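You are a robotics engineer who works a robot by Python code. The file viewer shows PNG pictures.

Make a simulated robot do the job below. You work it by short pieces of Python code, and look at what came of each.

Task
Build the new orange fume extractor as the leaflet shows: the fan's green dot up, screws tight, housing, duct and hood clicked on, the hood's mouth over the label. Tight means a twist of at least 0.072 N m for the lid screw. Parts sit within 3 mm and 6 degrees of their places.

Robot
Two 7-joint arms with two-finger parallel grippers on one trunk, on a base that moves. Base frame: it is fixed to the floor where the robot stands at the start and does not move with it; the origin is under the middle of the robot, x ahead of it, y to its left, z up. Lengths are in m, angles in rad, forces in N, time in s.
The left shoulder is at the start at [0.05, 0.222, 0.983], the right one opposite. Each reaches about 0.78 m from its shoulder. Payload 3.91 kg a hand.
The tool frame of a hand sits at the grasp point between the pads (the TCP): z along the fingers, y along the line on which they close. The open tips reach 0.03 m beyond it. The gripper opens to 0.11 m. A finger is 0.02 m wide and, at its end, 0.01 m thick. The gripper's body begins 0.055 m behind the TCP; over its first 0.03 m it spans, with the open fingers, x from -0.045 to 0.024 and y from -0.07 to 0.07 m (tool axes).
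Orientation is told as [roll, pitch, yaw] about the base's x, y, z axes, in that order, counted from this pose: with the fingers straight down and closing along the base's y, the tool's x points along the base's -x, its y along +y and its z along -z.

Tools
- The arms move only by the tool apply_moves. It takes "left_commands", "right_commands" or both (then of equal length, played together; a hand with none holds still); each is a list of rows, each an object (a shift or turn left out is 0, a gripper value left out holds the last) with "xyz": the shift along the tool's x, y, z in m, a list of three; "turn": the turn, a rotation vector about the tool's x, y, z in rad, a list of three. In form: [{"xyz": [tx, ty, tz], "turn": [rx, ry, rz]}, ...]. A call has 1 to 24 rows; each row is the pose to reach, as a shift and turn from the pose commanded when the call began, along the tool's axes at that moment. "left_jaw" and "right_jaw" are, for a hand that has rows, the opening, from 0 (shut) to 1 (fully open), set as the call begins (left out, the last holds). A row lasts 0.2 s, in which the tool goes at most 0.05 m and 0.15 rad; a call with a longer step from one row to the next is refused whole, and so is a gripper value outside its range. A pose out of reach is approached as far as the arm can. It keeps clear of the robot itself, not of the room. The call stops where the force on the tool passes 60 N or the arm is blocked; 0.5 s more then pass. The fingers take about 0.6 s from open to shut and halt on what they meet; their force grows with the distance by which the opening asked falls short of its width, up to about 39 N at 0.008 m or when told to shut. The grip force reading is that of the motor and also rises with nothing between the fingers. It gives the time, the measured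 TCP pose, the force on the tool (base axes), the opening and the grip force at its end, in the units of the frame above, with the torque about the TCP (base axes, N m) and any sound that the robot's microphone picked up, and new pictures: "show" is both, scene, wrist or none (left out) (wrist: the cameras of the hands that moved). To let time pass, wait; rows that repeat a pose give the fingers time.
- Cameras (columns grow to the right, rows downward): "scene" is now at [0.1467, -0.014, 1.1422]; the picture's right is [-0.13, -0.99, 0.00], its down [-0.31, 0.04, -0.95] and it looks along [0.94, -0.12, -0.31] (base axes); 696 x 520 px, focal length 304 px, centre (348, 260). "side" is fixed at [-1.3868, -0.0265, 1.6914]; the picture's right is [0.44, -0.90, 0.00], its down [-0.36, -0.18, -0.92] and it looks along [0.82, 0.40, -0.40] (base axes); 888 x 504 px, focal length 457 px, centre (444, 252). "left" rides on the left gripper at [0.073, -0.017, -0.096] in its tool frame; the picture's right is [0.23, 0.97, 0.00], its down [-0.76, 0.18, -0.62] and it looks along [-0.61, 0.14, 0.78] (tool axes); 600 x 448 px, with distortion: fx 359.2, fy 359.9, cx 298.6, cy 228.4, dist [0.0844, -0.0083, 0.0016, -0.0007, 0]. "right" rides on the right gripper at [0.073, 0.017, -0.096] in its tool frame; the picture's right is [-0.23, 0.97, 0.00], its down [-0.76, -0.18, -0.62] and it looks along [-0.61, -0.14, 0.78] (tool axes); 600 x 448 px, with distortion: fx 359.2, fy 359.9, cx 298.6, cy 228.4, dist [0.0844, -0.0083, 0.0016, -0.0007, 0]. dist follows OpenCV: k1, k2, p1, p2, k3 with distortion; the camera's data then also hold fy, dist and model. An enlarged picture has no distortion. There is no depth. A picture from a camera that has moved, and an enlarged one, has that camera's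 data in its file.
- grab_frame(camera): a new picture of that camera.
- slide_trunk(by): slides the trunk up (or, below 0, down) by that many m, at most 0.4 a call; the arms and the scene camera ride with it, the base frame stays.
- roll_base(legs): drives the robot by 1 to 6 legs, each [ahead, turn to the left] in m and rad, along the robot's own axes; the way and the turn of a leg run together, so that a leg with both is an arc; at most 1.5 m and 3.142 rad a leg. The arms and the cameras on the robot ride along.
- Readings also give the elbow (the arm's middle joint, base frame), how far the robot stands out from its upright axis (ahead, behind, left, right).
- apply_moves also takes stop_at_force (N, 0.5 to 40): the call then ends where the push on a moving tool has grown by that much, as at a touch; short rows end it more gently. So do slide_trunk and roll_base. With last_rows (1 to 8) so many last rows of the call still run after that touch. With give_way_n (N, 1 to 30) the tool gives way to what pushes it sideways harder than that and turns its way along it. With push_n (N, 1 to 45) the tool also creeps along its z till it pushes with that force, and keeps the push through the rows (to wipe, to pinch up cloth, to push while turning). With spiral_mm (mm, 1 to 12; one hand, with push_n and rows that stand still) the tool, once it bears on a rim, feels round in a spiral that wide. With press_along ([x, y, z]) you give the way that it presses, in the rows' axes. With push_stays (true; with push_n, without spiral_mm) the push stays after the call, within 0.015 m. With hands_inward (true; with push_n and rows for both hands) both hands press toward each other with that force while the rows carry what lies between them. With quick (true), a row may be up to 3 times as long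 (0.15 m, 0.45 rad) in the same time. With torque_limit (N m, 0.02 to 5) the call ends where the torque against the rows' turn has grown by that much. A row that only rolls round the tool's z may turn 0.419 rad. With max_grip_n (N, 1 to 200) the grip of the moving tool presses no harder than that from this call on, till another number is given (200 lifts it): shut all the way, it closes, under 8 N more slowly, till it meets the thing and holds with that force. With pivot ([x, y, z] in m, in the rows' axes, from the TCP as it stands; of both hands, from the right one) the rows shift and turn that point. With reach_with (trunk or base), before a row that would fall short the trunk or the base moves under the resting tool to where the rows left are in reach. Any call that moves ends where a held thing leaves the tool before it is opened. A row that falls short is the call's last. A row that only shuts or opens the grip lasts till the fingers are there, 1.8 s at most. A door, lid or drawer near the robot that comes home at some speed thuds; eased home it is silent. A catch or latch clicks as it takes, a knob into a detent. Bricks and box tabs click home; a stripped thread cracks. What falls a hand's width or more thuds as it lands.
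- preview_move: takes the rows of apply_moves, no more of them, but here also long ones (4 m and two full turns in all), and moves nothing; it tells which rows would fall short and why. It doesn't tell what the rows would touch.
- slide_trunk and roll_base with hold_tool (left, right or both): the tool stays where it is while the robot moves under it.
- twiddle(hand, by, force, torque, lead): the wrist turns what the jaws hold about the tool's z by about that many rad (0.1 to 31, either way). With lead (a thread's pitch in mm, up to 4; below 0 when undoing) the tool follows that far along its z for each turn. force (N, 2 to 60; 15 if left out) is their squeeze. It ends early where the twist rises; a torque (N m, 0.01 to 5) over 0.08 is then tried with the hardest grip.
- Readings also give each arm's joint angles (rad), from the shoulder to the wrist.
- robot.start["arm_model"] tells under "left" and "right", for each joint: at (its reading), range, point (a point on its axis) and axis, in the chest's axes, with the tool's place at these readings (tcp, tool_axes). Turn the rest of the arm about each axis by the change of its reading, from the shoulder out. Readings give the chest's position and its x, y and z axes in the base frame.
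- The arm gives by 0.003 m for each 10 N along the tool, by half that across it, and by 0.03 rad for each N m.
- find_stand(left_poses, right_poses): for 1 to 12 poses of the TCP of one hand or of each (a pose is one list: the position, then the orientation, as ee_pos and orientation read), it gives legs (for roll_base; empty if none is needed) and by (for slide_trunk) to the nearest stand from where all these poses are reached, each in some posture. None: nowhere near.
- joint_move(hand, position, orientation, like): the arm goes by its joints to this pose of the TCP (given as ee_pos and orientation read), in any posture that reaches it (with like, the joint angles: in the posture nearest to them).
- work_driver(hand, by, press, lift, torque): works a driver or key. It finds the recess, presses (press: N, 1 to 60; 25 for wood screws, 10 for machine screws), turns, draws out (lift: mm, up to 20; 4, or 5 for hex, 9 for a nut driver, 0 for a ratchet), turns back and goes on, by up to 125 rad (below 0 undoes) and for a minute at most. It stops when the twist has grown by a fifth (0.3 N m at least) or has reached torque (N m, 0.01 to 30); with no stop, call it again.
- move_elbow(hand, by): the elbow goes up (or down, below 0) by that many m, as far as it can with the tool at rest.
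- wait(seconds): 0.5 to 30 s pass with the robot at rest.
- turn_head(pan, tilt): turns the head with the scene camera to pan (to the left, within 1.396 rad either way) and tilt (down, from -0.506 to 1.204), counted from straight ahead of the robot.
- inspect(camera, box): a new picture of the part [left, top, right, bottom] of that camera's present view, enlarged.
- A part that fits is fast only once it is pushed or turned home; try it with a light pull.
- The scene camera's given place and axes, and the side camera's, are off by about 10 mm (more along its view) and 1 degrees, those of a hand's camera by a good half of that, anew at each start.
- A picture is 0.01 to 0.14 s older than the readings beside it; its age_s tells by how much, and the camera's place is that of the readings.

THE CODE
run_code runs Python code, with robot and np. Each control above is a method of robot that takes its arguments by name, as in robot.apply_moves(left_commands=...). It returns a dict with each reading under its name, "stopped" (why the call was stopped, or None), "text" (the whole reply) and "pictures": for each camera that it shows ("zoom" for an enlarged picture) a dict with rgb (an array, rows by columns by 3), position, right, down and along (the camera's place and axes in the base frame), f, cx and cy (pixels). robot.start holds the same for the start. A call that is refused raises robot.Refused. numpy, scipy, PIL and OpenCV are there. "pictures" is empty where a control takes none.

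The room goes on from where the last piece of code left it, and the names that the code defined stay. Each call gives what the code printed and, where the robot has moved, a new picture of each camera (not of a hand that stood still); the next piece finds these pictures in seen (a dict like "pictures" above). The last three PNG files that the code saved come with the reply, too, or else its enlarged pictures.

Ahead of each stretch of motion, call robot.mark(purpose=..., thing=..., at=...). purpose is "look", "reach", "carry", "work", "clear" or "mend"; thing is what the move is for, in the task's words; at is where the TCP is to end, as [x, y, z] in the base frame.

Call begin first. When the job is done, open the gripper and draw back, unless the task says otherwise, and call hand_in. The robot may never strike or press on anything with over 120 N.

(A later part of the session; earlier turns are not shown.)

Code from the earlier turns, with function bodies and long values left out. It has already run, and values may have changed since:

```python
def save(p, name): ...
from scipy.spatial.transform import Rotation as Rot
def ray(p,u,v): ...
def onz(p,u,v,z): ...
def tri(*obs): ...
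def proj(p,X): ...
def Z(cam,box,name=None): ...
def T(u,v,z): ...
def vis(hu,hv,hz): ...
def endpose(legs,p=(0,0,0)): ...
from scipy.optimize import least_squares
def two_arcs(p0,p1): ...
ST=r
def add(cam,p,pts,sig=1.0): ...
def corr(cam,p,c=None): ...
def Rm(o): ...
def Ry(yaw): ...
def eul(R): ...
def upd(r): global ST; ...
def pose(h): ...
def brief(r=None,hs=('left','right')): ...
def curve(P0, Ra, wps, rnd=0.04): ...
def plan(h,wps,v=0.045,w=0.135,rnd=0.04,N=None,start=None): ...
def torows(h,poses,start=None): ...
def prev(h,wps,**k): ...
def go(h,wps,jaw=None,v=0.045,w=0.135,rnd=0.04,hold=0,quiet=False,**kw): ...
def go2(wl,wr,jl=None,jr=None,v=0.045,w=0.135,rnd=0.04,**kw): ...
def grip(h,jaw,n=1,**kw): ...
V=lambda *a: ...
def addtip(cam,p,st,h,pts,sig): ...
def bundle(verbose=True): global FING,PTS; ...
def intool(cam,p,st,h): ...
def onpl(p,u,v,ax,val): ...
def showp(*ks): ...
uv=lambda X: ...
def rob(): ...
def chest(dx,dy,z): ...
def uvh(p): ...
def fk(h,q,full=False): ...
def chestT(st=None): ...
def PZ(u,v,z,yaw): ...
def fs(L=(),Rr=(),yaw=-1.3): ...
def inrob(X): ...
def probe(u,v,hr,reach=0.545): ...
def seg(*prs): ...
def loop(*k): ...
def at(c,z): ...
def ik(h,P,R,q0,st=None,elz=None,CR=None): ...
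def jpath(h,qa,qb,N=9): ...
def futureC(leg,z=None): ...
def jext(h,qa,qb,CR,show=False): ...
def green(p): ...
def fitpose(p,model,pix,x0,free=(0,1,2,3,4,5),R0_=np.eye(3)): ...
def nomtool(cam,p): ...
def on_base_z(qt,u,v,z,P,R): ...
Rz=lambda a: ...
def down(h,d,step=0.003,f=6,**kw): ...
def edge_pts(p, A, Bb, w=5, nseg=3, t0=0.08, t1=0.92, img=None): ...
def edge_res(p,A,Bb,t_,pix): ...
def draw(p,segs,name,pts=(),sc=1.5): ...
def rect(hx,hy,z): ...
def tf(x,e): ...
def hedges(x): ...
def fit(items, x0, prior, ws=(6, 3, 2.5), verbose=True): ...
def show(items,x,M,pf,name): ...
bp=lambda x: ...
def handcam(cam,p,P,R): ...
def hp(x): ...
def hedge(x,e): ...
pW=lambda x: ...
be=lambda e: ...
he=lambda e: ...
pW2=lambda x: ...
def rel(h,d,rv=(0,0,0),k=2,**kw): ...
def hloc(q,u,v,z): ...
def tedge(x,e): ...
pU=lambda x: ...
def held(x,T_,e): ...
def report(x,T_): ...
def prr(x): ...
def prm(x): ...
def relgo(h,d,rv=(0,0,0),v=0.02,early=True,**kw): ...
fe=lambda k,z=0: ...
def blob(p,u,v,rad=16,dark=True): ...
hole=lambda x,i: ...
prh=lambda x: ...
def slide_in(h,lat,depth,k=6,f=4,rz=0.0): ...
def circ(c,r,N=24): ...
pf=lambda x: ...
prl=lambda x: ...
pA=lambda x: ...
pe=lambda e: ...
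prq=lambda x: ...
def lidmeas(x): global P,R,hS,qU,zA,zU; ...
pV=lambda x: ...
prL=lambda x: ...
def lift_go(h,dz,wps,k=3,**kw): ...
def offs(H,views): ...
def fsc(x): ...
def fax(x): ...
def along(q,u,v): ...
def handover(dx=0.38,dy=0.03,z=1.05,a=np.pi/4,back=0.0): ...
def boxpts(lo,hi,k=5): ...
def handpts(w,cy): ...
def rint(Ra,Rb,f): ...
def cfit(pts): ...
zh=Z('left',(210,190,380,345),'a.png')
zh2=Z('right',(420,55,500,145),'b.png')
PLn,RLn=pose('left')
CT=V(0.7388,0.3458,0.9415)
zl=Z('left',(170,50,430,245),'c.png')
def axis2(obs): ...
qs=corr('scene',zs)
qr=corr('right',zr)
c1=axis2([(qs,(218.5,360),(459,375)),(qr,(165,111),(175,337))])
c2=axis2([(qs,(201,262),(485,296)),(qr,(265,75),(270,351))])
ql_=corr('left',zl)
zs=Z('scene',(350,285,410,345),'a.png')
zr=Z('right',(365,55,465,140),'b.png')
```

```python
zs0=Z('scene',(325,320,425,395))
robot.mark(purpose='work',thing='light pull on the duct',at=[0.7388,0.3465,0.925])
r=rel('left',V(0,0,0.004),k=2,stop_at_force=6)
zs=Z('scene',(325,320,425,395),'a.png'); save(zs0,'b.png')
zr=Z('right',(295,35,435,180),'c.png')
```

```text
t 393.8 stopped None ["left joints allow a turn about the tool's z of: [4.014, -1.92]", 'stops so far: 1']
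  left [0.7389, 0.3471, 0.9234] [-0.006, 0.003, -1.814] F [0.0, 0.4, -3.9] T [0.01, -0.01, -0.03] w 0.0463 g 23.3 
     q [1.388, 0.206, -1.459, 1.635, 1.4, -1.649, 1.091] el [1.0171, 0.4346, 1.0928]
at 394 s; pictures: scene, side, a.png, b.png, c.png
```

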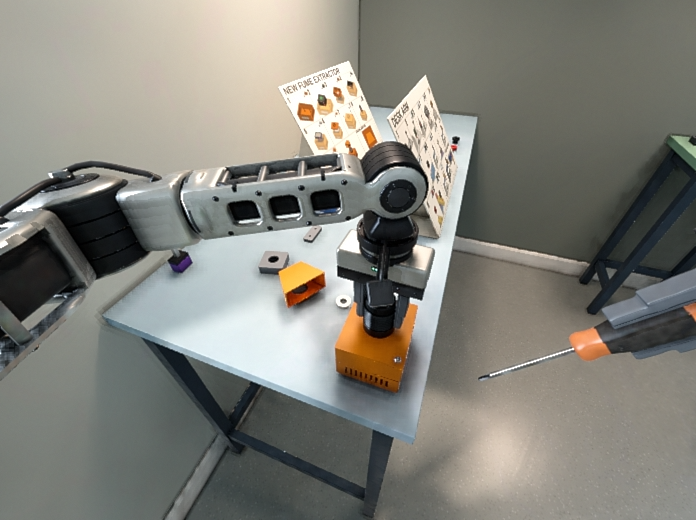

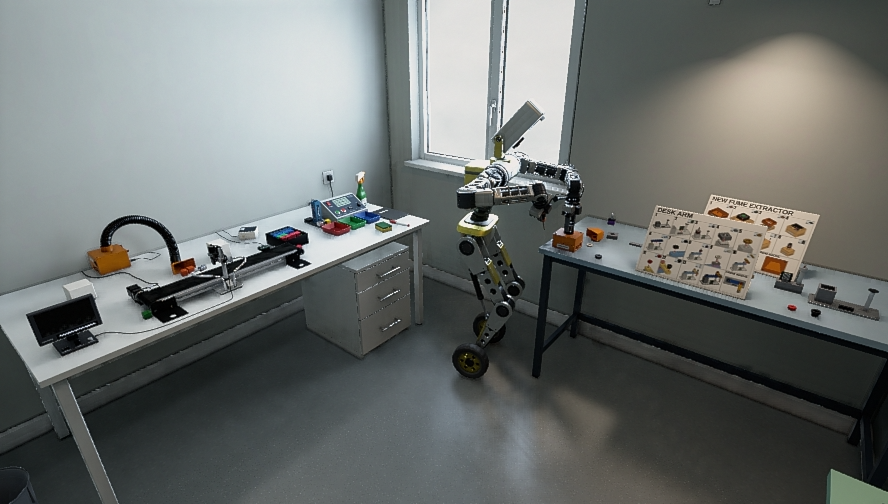

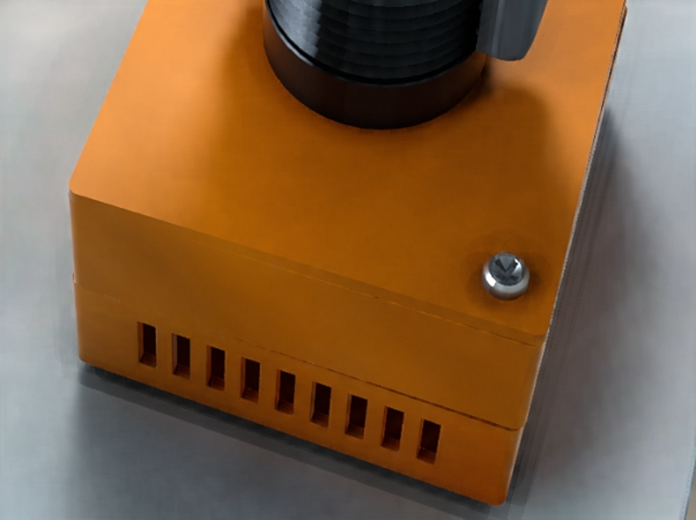

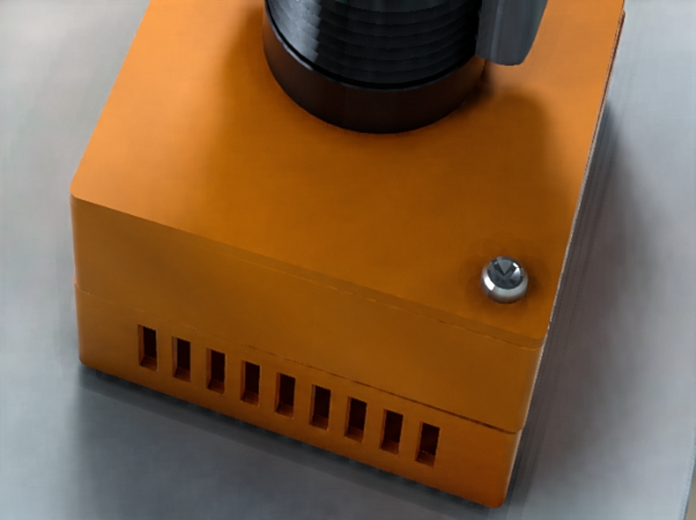

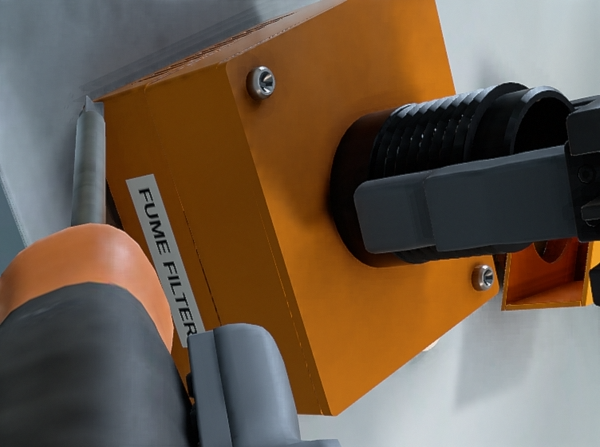

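```python
qa=corr('left',zh); qb=corr('right',zh2)
HP={}
for nm,a,b in(('A',(363,153),(335,55)),('B',(108,369),(294,393)),('C',(331,423),(406,349)),('D',(476,326),(428,171)),('Ab',(352,42),(193,83)),('Bb',(128,243),(157,401))):
    X,e=tri((qa,*a),(qb,*b)); HP[nm]=X; print(nm,X.round(4),e)
zt_=np.mean([HP[k][2] for k in 'ABCD']); zb_=np.mean([HP[k][2] for k in('Ab','Bb')]); print(zt_,zb_)
for ztop in(0.853,0.855,0.857):
  L={k:onz(qa,*a,ztop) for k,a in(('A',(363,153)),('B',(108,369)),('C',(331,423)),('D',(476,326)))}
  mm=(L['A']+L['B'])/2; mb=(L['C']+L['D'])/2; f=mm-mb; e=L['A']-L['B']
  print(ztop,'mouth mid',mm.round(4),'back mid',mb.round(4),'depth',np.linalg.norm(f).round(4),'w',np.linalg.norm(e).round(4),np.linalg.norm(L['C']-L['D']).round(4),'yaw',np.arctan2(f[1],f[0]).round(3),(np.arctan2(e[1],e[0])+np.pi/2).round(3),'Ab z',onpl.__code__.co_argcount)
# right camera only: hole relative to corners
Lr={k:onz(qb,*a,0.856) for k,a in(('A',(335,55)),('B',(294,393)),('C',(406,349)),('D',(428,171)))}
mm=(Lr['A']+Lr['B'])/2; mb=(Lr['C']+Lr['D'])/2; f=(mm-mb)/np.linalg.norm(mm-mb); print(mm,mb,np.linalg.norm(mm-mb))
for zb in(0.812,0.814,0.816,0.818):
    Ab=onz(qb,193,83,zb);Bb=onz(qb,157,401,zb)
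    c,rr,e=cfit([onz(qb,*a,zb+0.002) for a in[(205,262),(269,255),(240,198),(233,324)]])
    print(zb,'bottom edge vs top',(((Ab+Bb)/2-mm)@f*1000).round(1),'hole',c,rr,'behind mouth',((mm[:2]-c)@f[:2]*1000).round(1),'side',np.cross(f[:2],c-mm[:2]).round(4))
zsH=Z('scene',(272,255,332,315),'a.png'); zlH=Z('left',(430,180,600,345),'b.png')
```

```text
A [0.9109 0.2864 0.8522] [0.0005, 0.0005]
B [0.8505 0.2217 0.8545] [0.0011, 0.0011]
C [0.9043 0.1984 0.8543] [0.0014, 0.0014]
D [0.9383 0.2345 0.8533] [0.0016, 0.0016]
Ab [0.9105 0.286  0.8104] [0.0013, 0.0013]
Bb [0.8501 0.2213 0.8119] [0.0011, 0.0011]
0.8535850315458203 0.8111393204169497
0.853 mouth mid [0.8804 0.2522 0.853 ] back mid [0.9218 0.2129 0.853 ] depth 0.057 w 0.0916 0.0508 yaw 2.381 2.414 Ab z 5
0.855 mouth mid [0.8807 0.2544 0.855 ] back mid [0.9215 0.2156 0.855 ] depth 0.0563 w 0.0905 0.0502 yaw 2.381 2.414 Ab z 5
0.857 mouth mid [0.8809 0.2566 0.857 ] back mid [0.9212 0.2182 0.857 ] depth 0.0556 w 0.0894 0.0495 yaw 2.381 2.414 Ab z 5
[0.8758 0.2571 0.856 ] [0.9156 0.2205 0.856 ] 0.05410014418473686
0.812 bottom edge vs top -2.7 hole [0.899 0.236] 0.017 behind mouth 31.3 side -0.0002
0.814 bottom edge vs top 0.2 hole [0.8963 0.2375] 0.0169 behind mouth 28.3 side 0.0005
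0.816 bottom edge vs top 3.1 hole [0.8935 0.2391] 0.0168 behind mouth 25.2 side 0.0013
0.818 bottom edge vs top 5.9 hole [0.8908 0.2406] 0.0167 behind mouth 22.2 side 0.002
at 394 s; pictures: a.png, b.png
```

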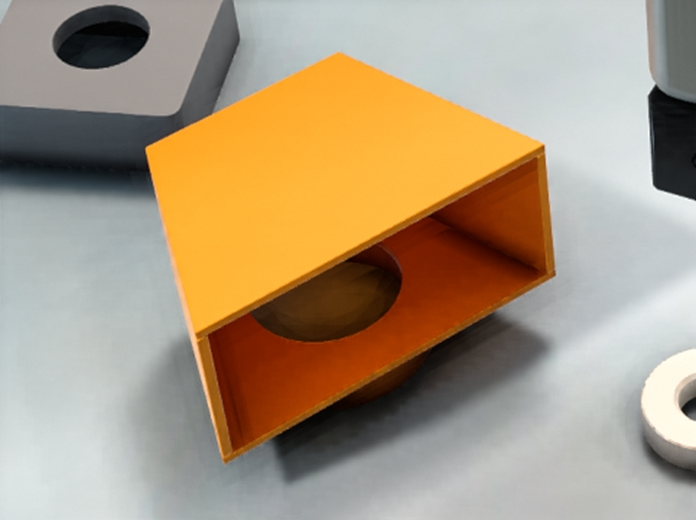

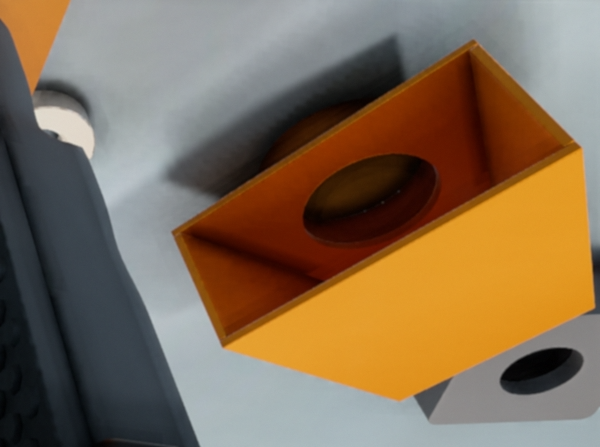

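```python
robot.mark(purpose='work',thing='set the box down again',at=[0.7388,0.3465,0.9215])
r=rel('left',V(0,0,-0.0037),k=2)
PDS=pose('left'); zdt=Z('left',(210,180,380,320),'a.png')
HC=V(0.9011,0.2350,0.855); YH=2.397-np.pi/2-np.pi; print(YH)
PLn,RLn=pose('left')
wl=[(at(PLn,0.99),RLn),(at(HC,0.975),Ry(YH)),(at(HC,0.905),Ry(YH))]
prev('left',wl+[(at(HC,0.84),Ry(YH))]);
q,e=ik('left',at(HC,0.84),Ry(YH),ST['left_joint angles']); print(q.round(2),uv(chestT()[0]+chestT()[1]@fk('left',q,True)[2][3]))
```

```text
t 394.4 stopped None ["left joints allow a turn about the tool's z of: [4.014, -1.92]", 'stops so far: 1']
  left [0.7388, 0.3458, 0.9218] [-0.006, 0.0, -1.815] F [-0.8, -0.4, -1.0] T [0.03, -0.01, 0.01] w 0.0463 g 23.5 
     q [1.382, 0.204, -1.463, 1.632, 1.395, -1.646, 1.089] el [1.0167, 0.4352, 1.0939]
-2.31538898038469
10 every row is in reach
[ 1.31  0.43 -1.53  1.23  1.37 -1.43 -0.01] (0.937, 0.702, 1.075)
at 394 s; pictures: scene, side, a.png
```

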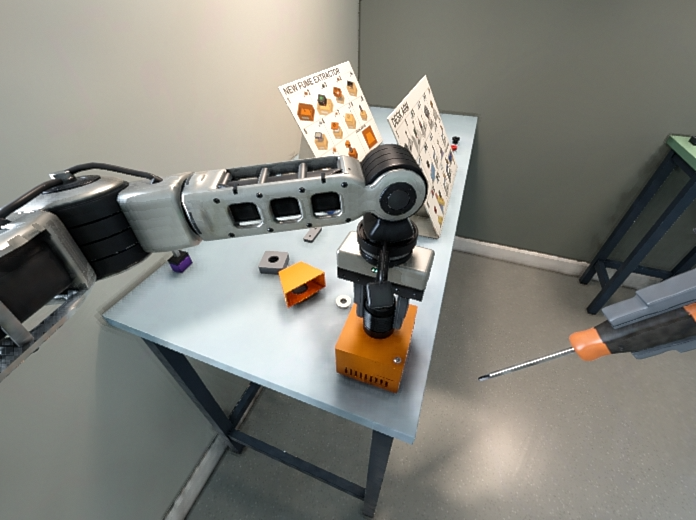

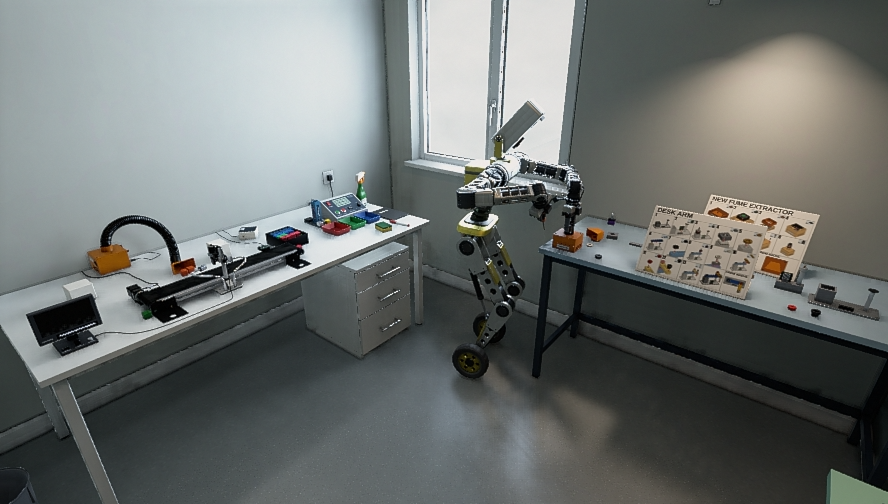

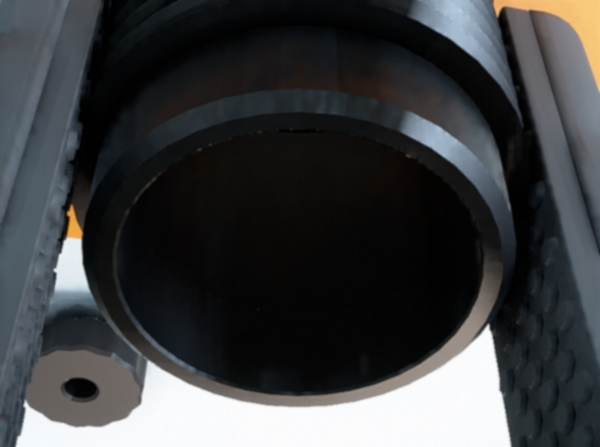

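```python
qd=corr('left',zdt)
for z in(0.934,0.935,0.936): print(z,cfit([onz(qd,*a,z) for a in[(116,258),(484,268),(298,131),(295,395),(160,172),(430,172),(165,352),(432,355)]]))
robot.mark(purpose='clear',thing='duct',at=[0.7388,0.3458,0.995])
r=upd(robot.apply_moves(left_commands=[dict(xyz=[0,0,0])]*2,left_jaw=0.70)); print(r['left_grip_width'],r.get('heard'))
robot.mark(purpose='reach',thing='hood',at=[float(a) for a in at(HC,0.84)])
PLn,RLn=pose('left')
r=go('left',[(at(PLn,1.0),RLn),(at(HC,0.985),Ry(YH)),(at(HC,0.905),Ry(YH))],v=0.04,rnd=0.03)
zl=Z('left',(150,20,450,300),'a.png')
zs=Z('scene',(325,265,435,395),'b.png')
zr=Z('right',(365,45,485,140),'c.png')
```

```text
0.934 (array([0.7406, 0.3437]), np.float64(0.0186), array([-0.1,  0.1, -0.1,  0. ,  0.2, -0.1, -0.1,  0. ]))
0.935 (array([0.7407, 0.3447]), np.float64(0.0183), array([-0.1,  0.1, -0.1,  0. ,  0.2, -0.1, -0.1,  0. ]))
0.936 (array([0.7407, 0.3457]), np.float64(0.0181), array([-0.1,  0.1, -0.1,  0. ,  0.2, -0.1, -0.1,  0. ]))
0.0771 None
t 397.6 stopped None ["left joints allow a turn about the tool's z of: [2.967, -2.967]", 'stops so far: 1']
  left [0.9022, 0.2358, 0.9044] [0.0, 0.0, -2.31] F [0.4, -0.1, 0.0] T [0.02, 0.0, 0.02] w 0.0771 g 0.1 
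     q [1.367, 0.457, -1.41, 1.309, 1.374, -1.588, 0.014] el [1.0876, 0.4598, 1.0923]
at 398 s; pictures: scene, left, side, a.png, b.png, c.png
```

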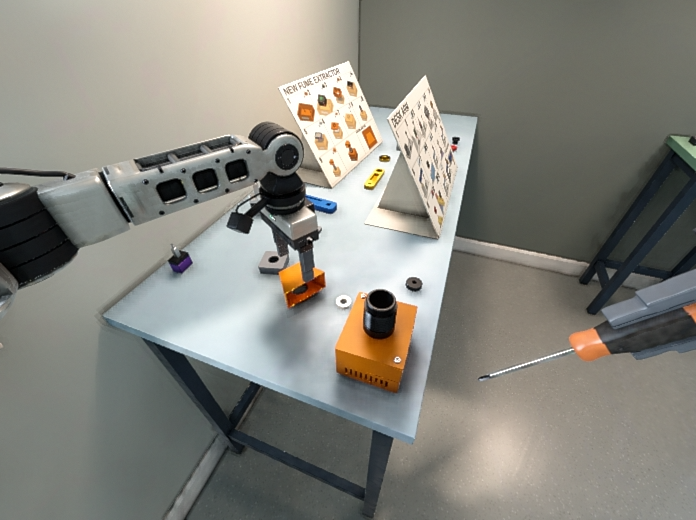

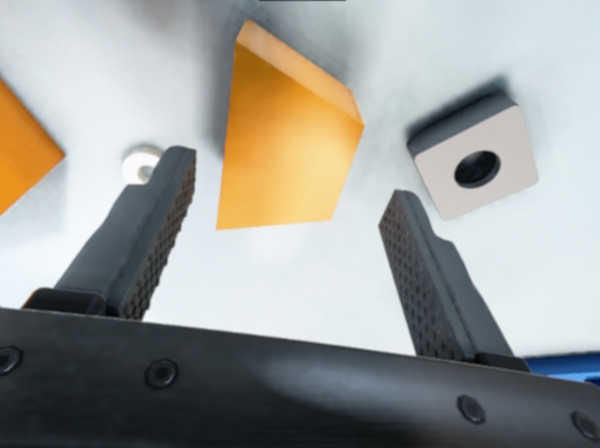

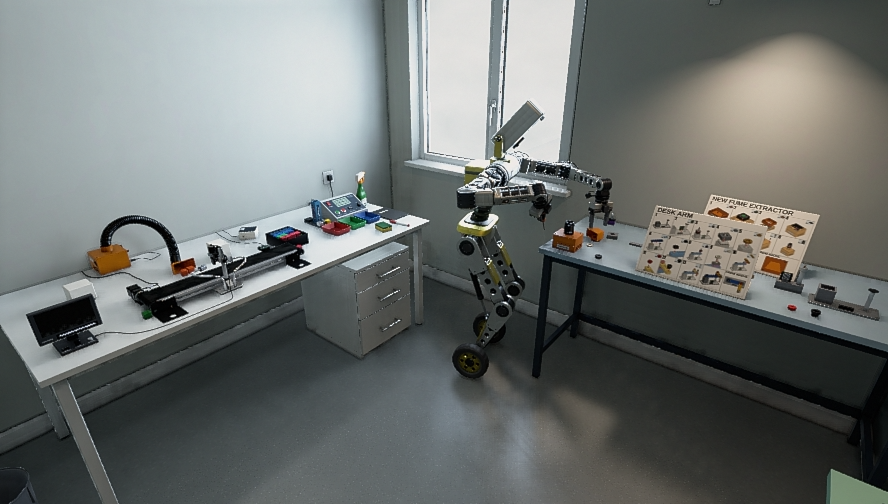

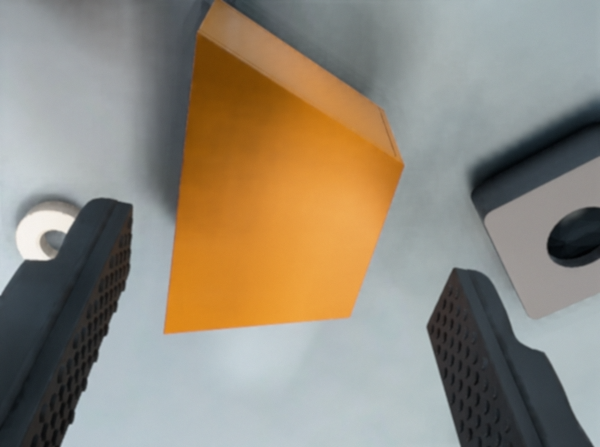

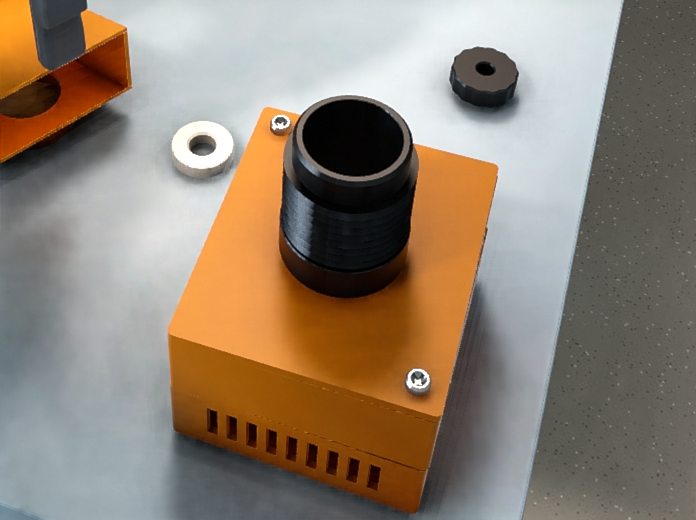

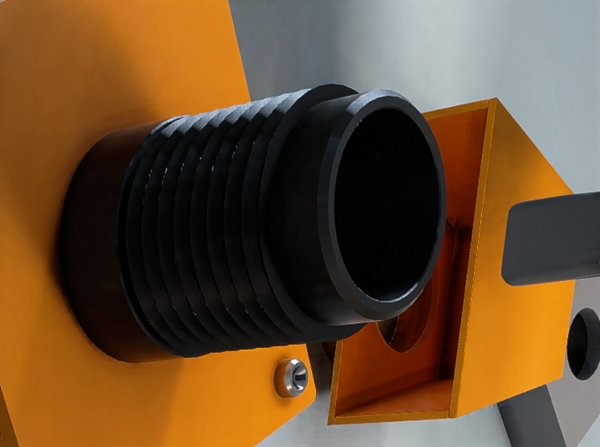

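```python
ql_=corr('left',zl); PLn,RLn=pose('left')
for ztop in(0.853,0.855,0.857):
  L={k:onz(ql_,*a,ztop) for k,a in(('A',(197,33)),('B',(164,333)),('C',(351,317)),('D',(404,164)))}
  mm=(L['A']+L['B'])/2; mb=(L['C']+L['D'])/2; f=mm-mb; e=L['A']-L['B']; e2=L['D']-L['C']
  print(ztop,'centre',((mm+mb)/2).round(4),'depth',np.linalg.norm(f).round(4),'w',np.linalg.norm(e).round(4),np.linalg.norm(e2).round(4),'yaw',np.arctan2(f[1],f[0]).round(3),(np.arctan2(e[1],e[0])+np.pi/2).round(3),(np.arctan2(e2[1],e2[0])+np.pi/2).round(3),'tool',(RLn.T@((mm+mb)/2-PLn)).round(4))
qs=corr('scene',zs); qr=corr('right',zr)
a,b=onz(qs,418.5,378,0.8788),onz(qs,281,122,0.8788); print(a,b,np.linalg.norm(a-b),'box yaw',np.arctan2(*(a-b)[[1,0]])-np.arctan2(0.048,-0.040)-0.0)
print('old',np.arctan2(0.404-0.2929,0.7099-0.7672), 'now',np.arctan2(*(a-b)[[1,0]]))
c1,c2,c3=onz(qs,441,416,0.8746),onz(qs,498,165,0.8746),onz(qs,167,335,0.8746); print(np.arctan2(*(c1-c2)[[1,0]])-np.pi/2,np.arctan2(*(c3-c1)[[1,0]]))
print('duct top scene',cfit([onz(qs,*a,0.935) for a in[(303,138),(404,139),(353,100),(353,177)]]),'right',cfit([onz(qr,*a,0.935) for a in[(335,205),(440,205),(388,108),(388,302)]]))
STHD=ST; zHD=zl
```

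```text
0.853 centre [0.9021 0.2383 0.853 ] depth 0.0563 w 0.0895 0.0512 yaw 2.403 2.402 2.412 tool [ 0.0018 -0.0017  0.0514]
0.855 centre [0.9027 0.2392 0.855 ] depth 0.0555 w 0.0883 0.0505 yaw 2.403 2.402 2.412 tool [ 0.0029 -0.0019  0.0494]
0.857 centre [0.9033 0.2401 0.857 ] depth 0.0547 w 0.0871 0.0498 yaw 2.403 2.402 2.412 tool [ 0.0039 -0.0021  0.0474]
[0.7076 0.4035 0.8788] [0.7677 0.2943 0.8788] 0.12465758514253568 box yaw -0.19191244075486802
old 2.0469656426749663 now 2.073622162236732
-0.1830232222686643 -0.17160017792754514
duct top scene (array([0.7376, 0.3474]), np.float64(0.0177), array([-0., -0.,  0.,  0.])) right (array([0.7381, 0.3466]), np.float64(0.0175), array([-0.2, -0.2,  0.2,  0.2]))
at 398 s; pictures: none, as the robot has not moved
```

```python
PG=V(0.9022,0.2384,0.8375); YH=-2.309
robot.mark(purpose='reach',thing='hood',at=[float(a) for a in PG])
r=go('left',[(at(PG,0.885),Ry(YH)),(PG,Ry(YH))],v=0.022,rnd=0.01)
assert not r['stopped'] and np.linalg.norm(r['left_ft_force'])<4
r=grip('left',0.0,max_grip_n=26)
zl=Z('left',(130,60,470,360),'a.png')
zr=Z('right',(420,55,500,145),'b.png')
zs=Z('scene',(265,255,335,320),'c.png')
```

```text
t 399.0 stopped None ["left joints allow a turn about the tool's z of: [2.967, -3.84]", 'stops so far: 1']
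  left [0.9014, 0.2383, 0.8392] [0.002, 0.0, -2.31] F [0.9, -0.3, -0.5] T [0.01, -0.01, 0.0] w 0.0771 g 0.0 
     q [1.262, 0.431, -1.464, 1.25, 1.309, -1.457, -0.003] el [1.0792, 0.4664, 1.0663]
t 400.1 stopped None ["left joints allow a turn about the tool's z of: [2.967, -3.84]", 'stops so far: 1']
  left [0.9014, 0.2382, 0.8389] [0.002, 0.002, -2.312] F [0.2, -0.4, 0.5] T [-0.01, 0.01, -0.03] w 0.0544 g 23.0 
     q [1.262, 0.431, -1.464, 1.248, 1.309, -1.457, -0.003] el [1.0792, 0.4664, 1.0663]
at 400 s; pictures: scene, left, side, a.png, b.png, c.png
```

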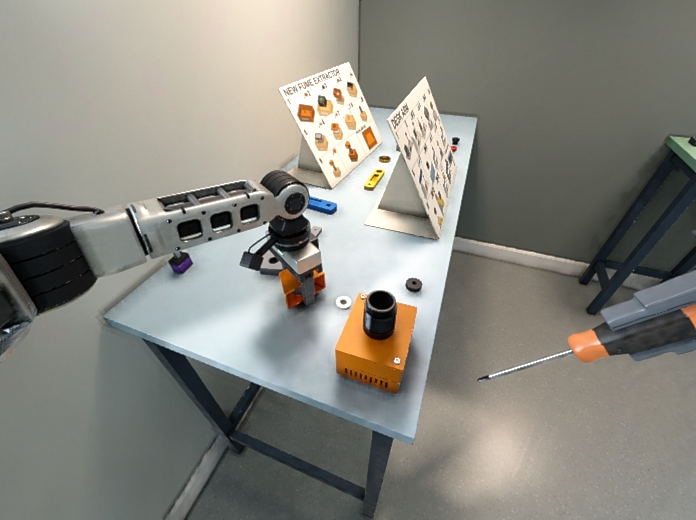

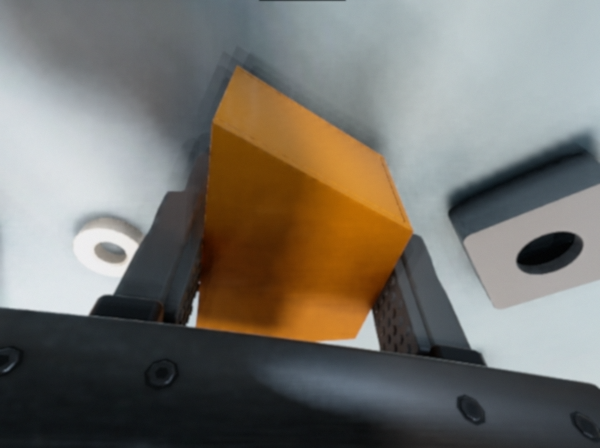

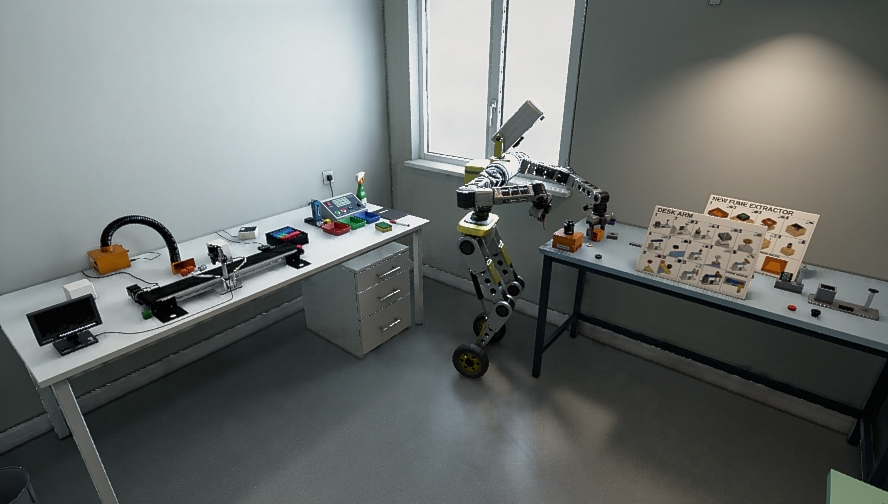

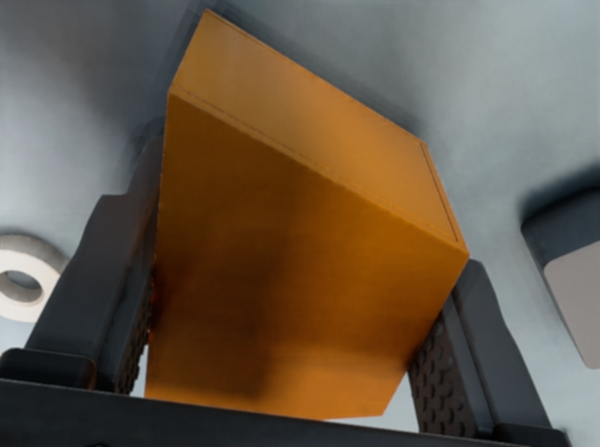

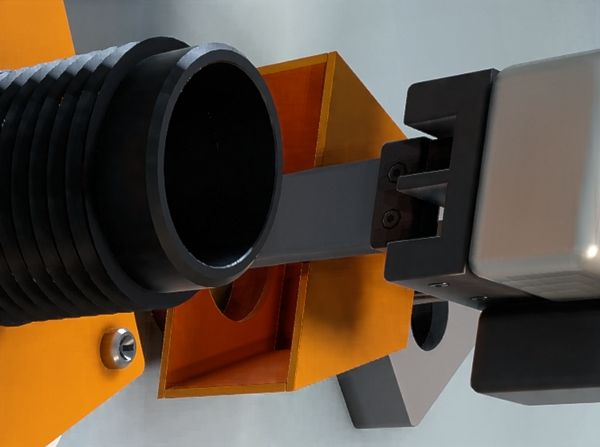

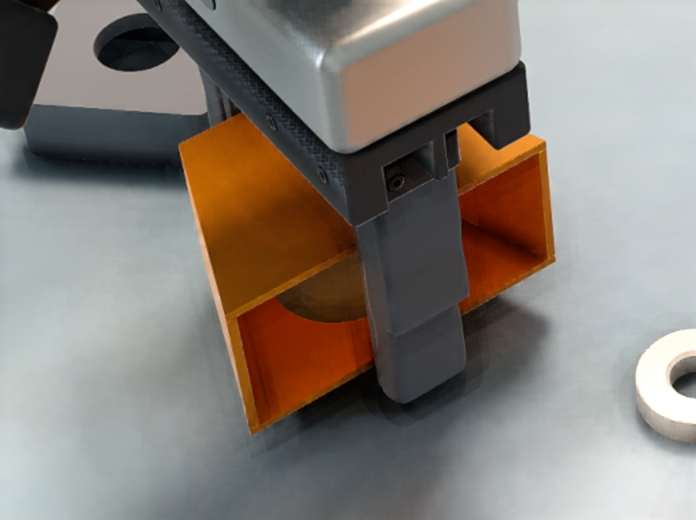

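```python
PLn,RLn=pose('left'); qt=nomtool('left',zl)
# hood frame in tool axes: mouth at -y, back at +y, top at z=0, down +z
HM={'A':V(.045,-.028,0),'D':V(.0255,.028,0),'C':V(-.0255,.028,0),'Ab':V(.045,-.028,.042),'Db':V(.0255,.028,.042)}
ob={'A':(168,91),'D':(468,256),'C':(382,414),'Ab':(207,9),'Db':(425,145)}
def fh(x): return np.r_[np.concatenate([proj(qt,x[:3]+Rot.from_rotvec(x[3:]).as_matrix()@HM[k])-np.array(ob[k]) for k in ob]),x[3:5]/0.002]
s=least_squares(fh,np.r_[0,0,-0.015,0,0,0],x_scale=0.001); print(s.x.round(4),s.fun.round(1)); HT=s.x
dT=PDS[1].T@(V(0.7407,0.3457,0.936)-PDS[0]); print('duct in tool',dT)
YP=-0.19-np.pi/2
RP=Ry(YP)
Pt=V(0.7407,0.3457,0)-RP@V(HT[0],HT[1],0); Pt[2]=0.983; print(Pt)
robot.mark(purpose='carry',thing='hood',at=[float(Pt[0]),float(Pt[1]),0.962])
r=go('left',[(at(PLn,1.0),RLn),(at(Pt,1.003),RP),(Pt,RP)],v=0.038,rnd=0.04)
zs=Z('scene',(345,265,420,340),'a.png')
zr=Z('right',(400,30,520,130),'b.png')
zl=robot.grab_frame(camera='left')['pictures']['left']; save(zl,'c.png')
```

```text
[-0.0016  0.0006 -0.0182 -0.0006  0.0013 -0.003 ] [ 0.8 -0.3  0.5 -1.2 -0.9  0.6 -1.5  0.8  0.7  0.6 -0.3  0.7]
duct in tool [ 0.0004  0.0018 -0.0142]
[0.7404 0.3474 0.983 ]
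t 402.7 stopped None ["left joints allow a turn about the tool's z of: [4.014, -1.745]", 'stops so far: 1']
  left [0.7395, 0.3497, 0.9815] [0.0, -0.003, -1.761] F [-1.0, -0.6, -0.9] T [0.03, 0.0, 0.0] w 0.0544 g 23.3 
     q [1.475, 0.199, -1.374, 1.653, 1.485, -1.754, 1.166] el [1.0124, 0.428, 1.1216]
at 403 s; pictures: scene, left, side, a.png, b.png, c.png
```

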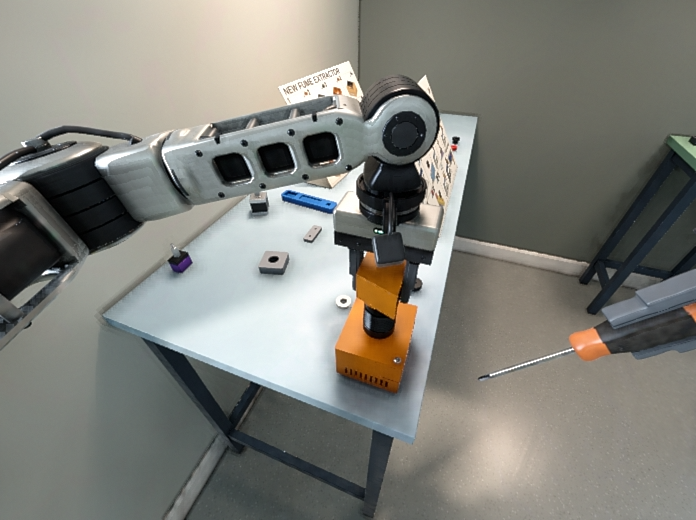

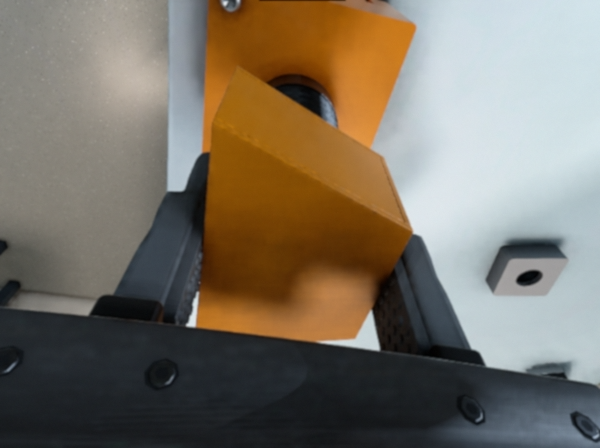

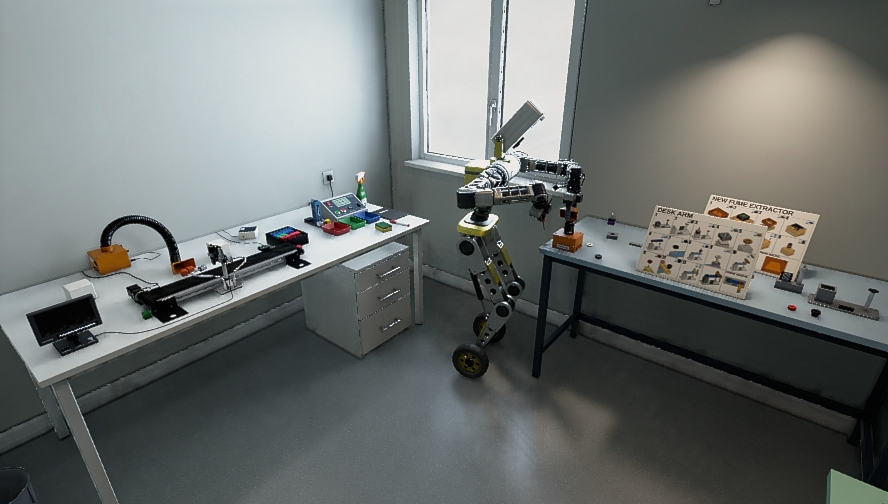

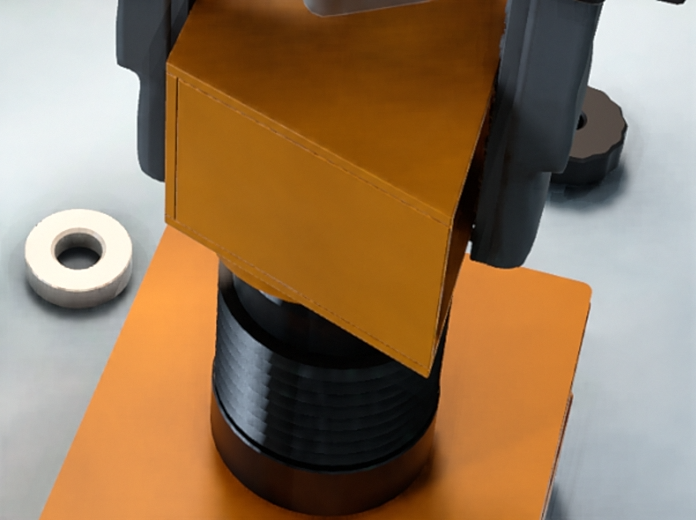

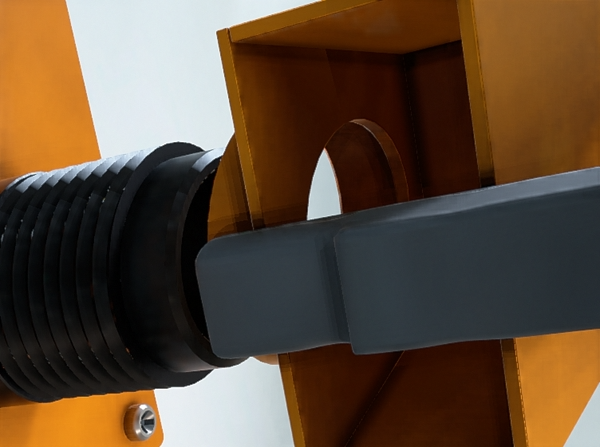

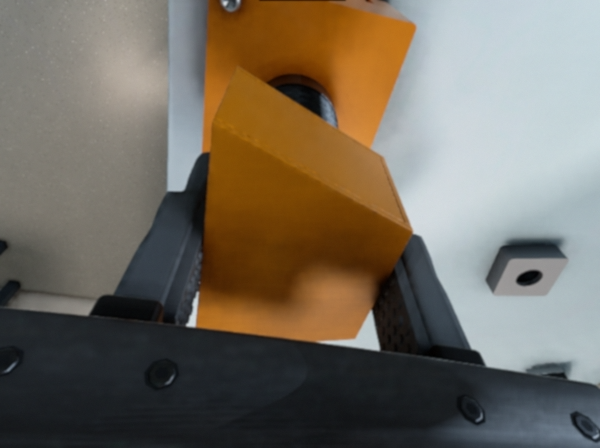

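```python
zr2=Z('right',(410,15,570,160),'b.png')
zl2=Z('left',(190,0,430,180),'c.png')
```

```text
at 403 s; pictures: b.png, c.png
```

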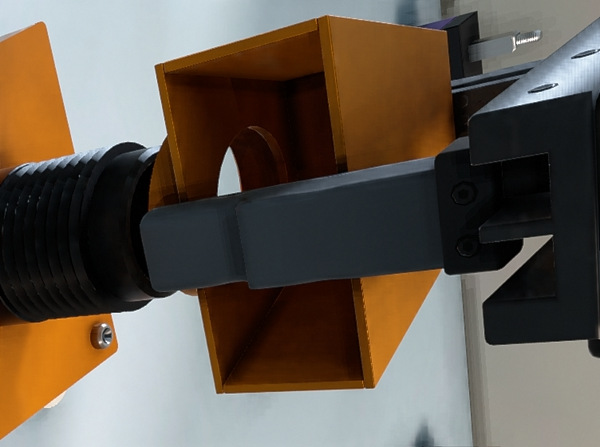

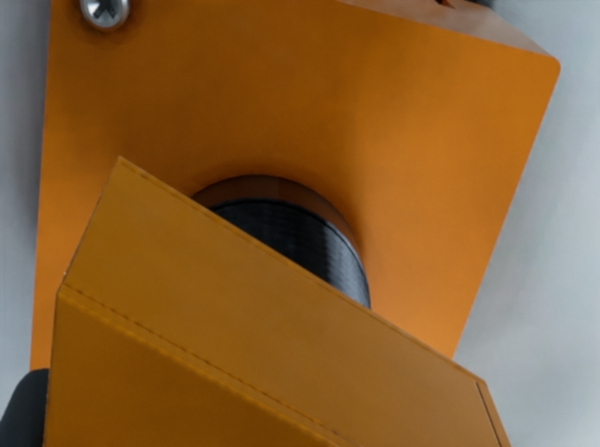

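```python
qs=corr('scene',zs); qr=corr('right',zr2); ql_=corr('left',zl2); PLn,RLn=pose('left')
def hm(x,k):
    f=V(-np.cos(x[3]),-np.sin(x[3]),0); l=V(-np.sin(x[3]),np.cos(x[3]),0)
    a,b,c={'A':(.045,.028,0),'B':(-.045,.028,0),'D':(.0255,-.028,0),'Ab':(.045,.028,-.042),'Bb':(-.045,.028,-.042),'Db':(.0255,-.028,-.042)}[k]
    return x[:3]+a*l+b*f+V(0,0,c)
obs=[(qs,'A',(453,221)),(qs,'Ab',(428,378)),(qs,'D',(167,63)),(qs,'Db',(165,222)),(qr,'A',(328,15)),(qr,'B',(375,388)),(qr,'Ab',(155,64)),(qr,'Bb',(217,394)),(qr,'D',(447,30))]
s=least_squares(lambda x:np.concatenate([proj(q,hm(x,k))-np.array(p) for q,k,p in obs]),np.r_[0.738,0.349,1.0,-0.19],x_scale=0.001); print(s.x.round(4),s.fun.round(1))
for sel,nm in((slice(0,4),'scene'),(slice(4,9),'right')):
    s2=least_squares(lambda x:np.concatenate([proj(q,hm(x,k))-np.array(p) for q,k,p in obs[sel]]),np.r_[0.738,0.349,1.0,-0.19],x_scale=0.001); print(nm,s2.x.round(4),s2.fun.round(1))
qr1=corr('right',zr)
print('duct',axis2([(qs,(211,415),(438,410)),(qr1,(165,145),(170,388))]))
ang=lambda a,b:np.arctan2(*(onz(ql_,*a,0.8745)-onz(ql_,*b,0.8745))[[1,0]])
print('lid yaw by left',ang((50,0),(31,368))-np.pi/2,ang((560,70),(453,358))-np.pi/2,ang((553,56),(345,1)),'hood',eul(RLn)[2]+np.pi/2-HT[5])
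print('duct base by left',cfit([onz(ql_,*a,0.8755) for a in[(262,175),(220,181),(192,195),(305,185),(340,212),(360,250)]]),'hood centre by left',PLn+RLn@HT[:3])
```

```text
[ 0.739   0.3492  1.0007 -0.1825] [ 1.8 -1.3  2.4  1.  -3.5 -0.9 -3.7 -0.6 -2.  -2.2 -2.   5.8 -1.3 -2.2 -0.1  3.3  1.4 -2.2]
scene [ 0.7386  0.346   0.9969 -0.1917] [-0.3  0.1  0.7  0.2  0.   0.7 -0.4 -1.1]
right [ 0.7434  0.3473  0.9984 -0.1803] [-1.5  0.1 -1.9  1.9  1.7 -0.9  2.1 -0.3  0.  -0.9]
duct (array([0.7374, 0.347 ]), [0.0246, 0.0239])
lid yaw by left -0.17548899275681196 -0.17692937187192115 -0.18616534812032973 hood -0.18717426089853512
duct base by left (array([0.7409, 0.3487]), np.float64(0.0245), array([-0.1, -0.1,  0.1,  0.1,  0.1, -0.1])) hood centre by left [0.7398 0.3481 0.9997]
at 403 s; pictures: none, as the robot has not moved
```

```python
robot.mark(purpose='work',thing='press the hood on',at=[0.739,0.3475,0.960])
r=slide_in('left',(-0.0006,-0.0021),0.026,k=8,f=9,rz=0.005)
zs=Z('scene',(345,265,420,340),'a.png')
zr=Z('right',(400,30,520,130),'b.png')
```

```text
t 404.6 stopped stopped in row 7 (left hand): the force on the tool changed by as much as was asked; the commanded pose now lies on the row's line, as far along as the tool got ["left joints allow a turn about the tool's z of: [4.014, -1.92]", 'stops so far: 1', "stopped in row 7 (left hand): the force on the tool changed by as much as was asked; the commanded pose now lies on the row's line, as far along as the tool got"]
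  left [0.7392, 0.3457, 0.9733] [-0.002, -0.004, -1.754] F [-0.9, 0.6, 0.6] T [0.01, 0.05, -0.02] w 0.0544 g 22.8 
     q [1.459, 0.194, -1.382, 1.637, 1.468, -1.742, 1.162] el [1.0128, 0.4308, 1.1155]
at 405 s; pictures: scene, left, side, a.png, b.png
```

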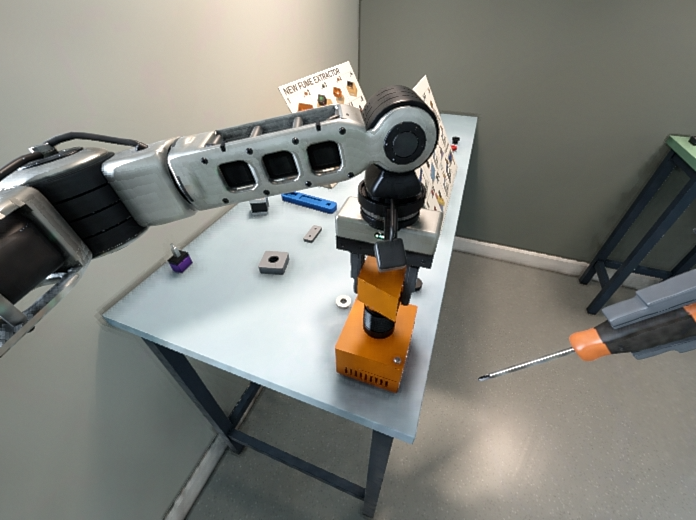

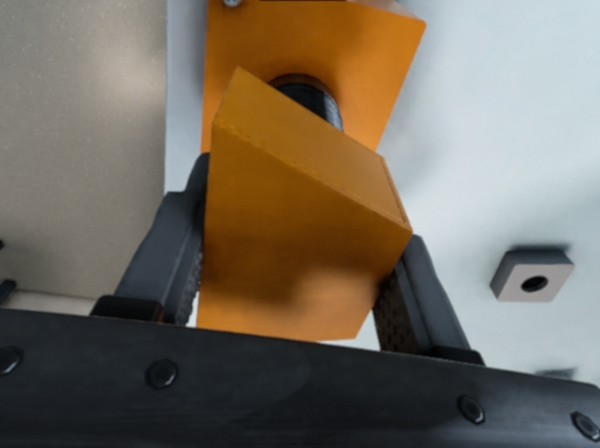

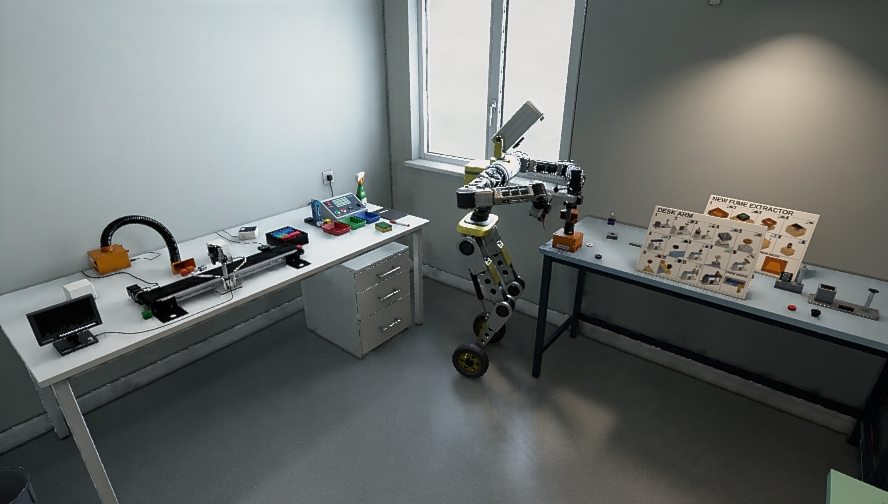

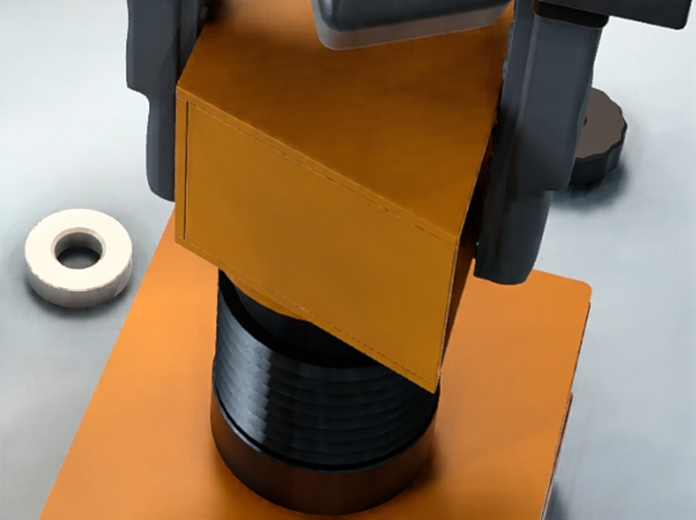

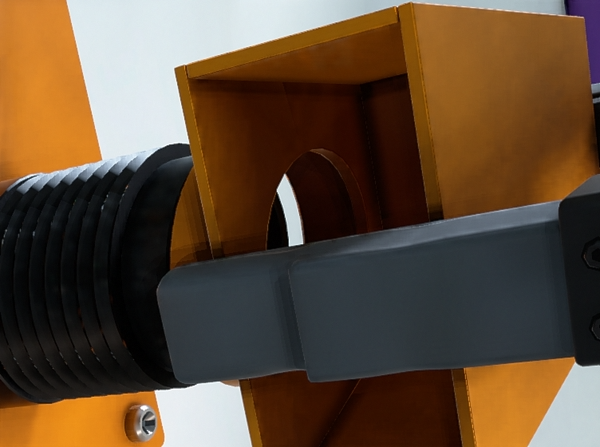

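```python
zr2=Z('right',(405,15,565,160),'b.png')
zr3=Z('right',(420,55,475,125),'c.png')
zs2=Z('scene',(362,295,402,330),'a.png')
```

```text
at 405 s; pictures: b.png, c.png, a.png
```

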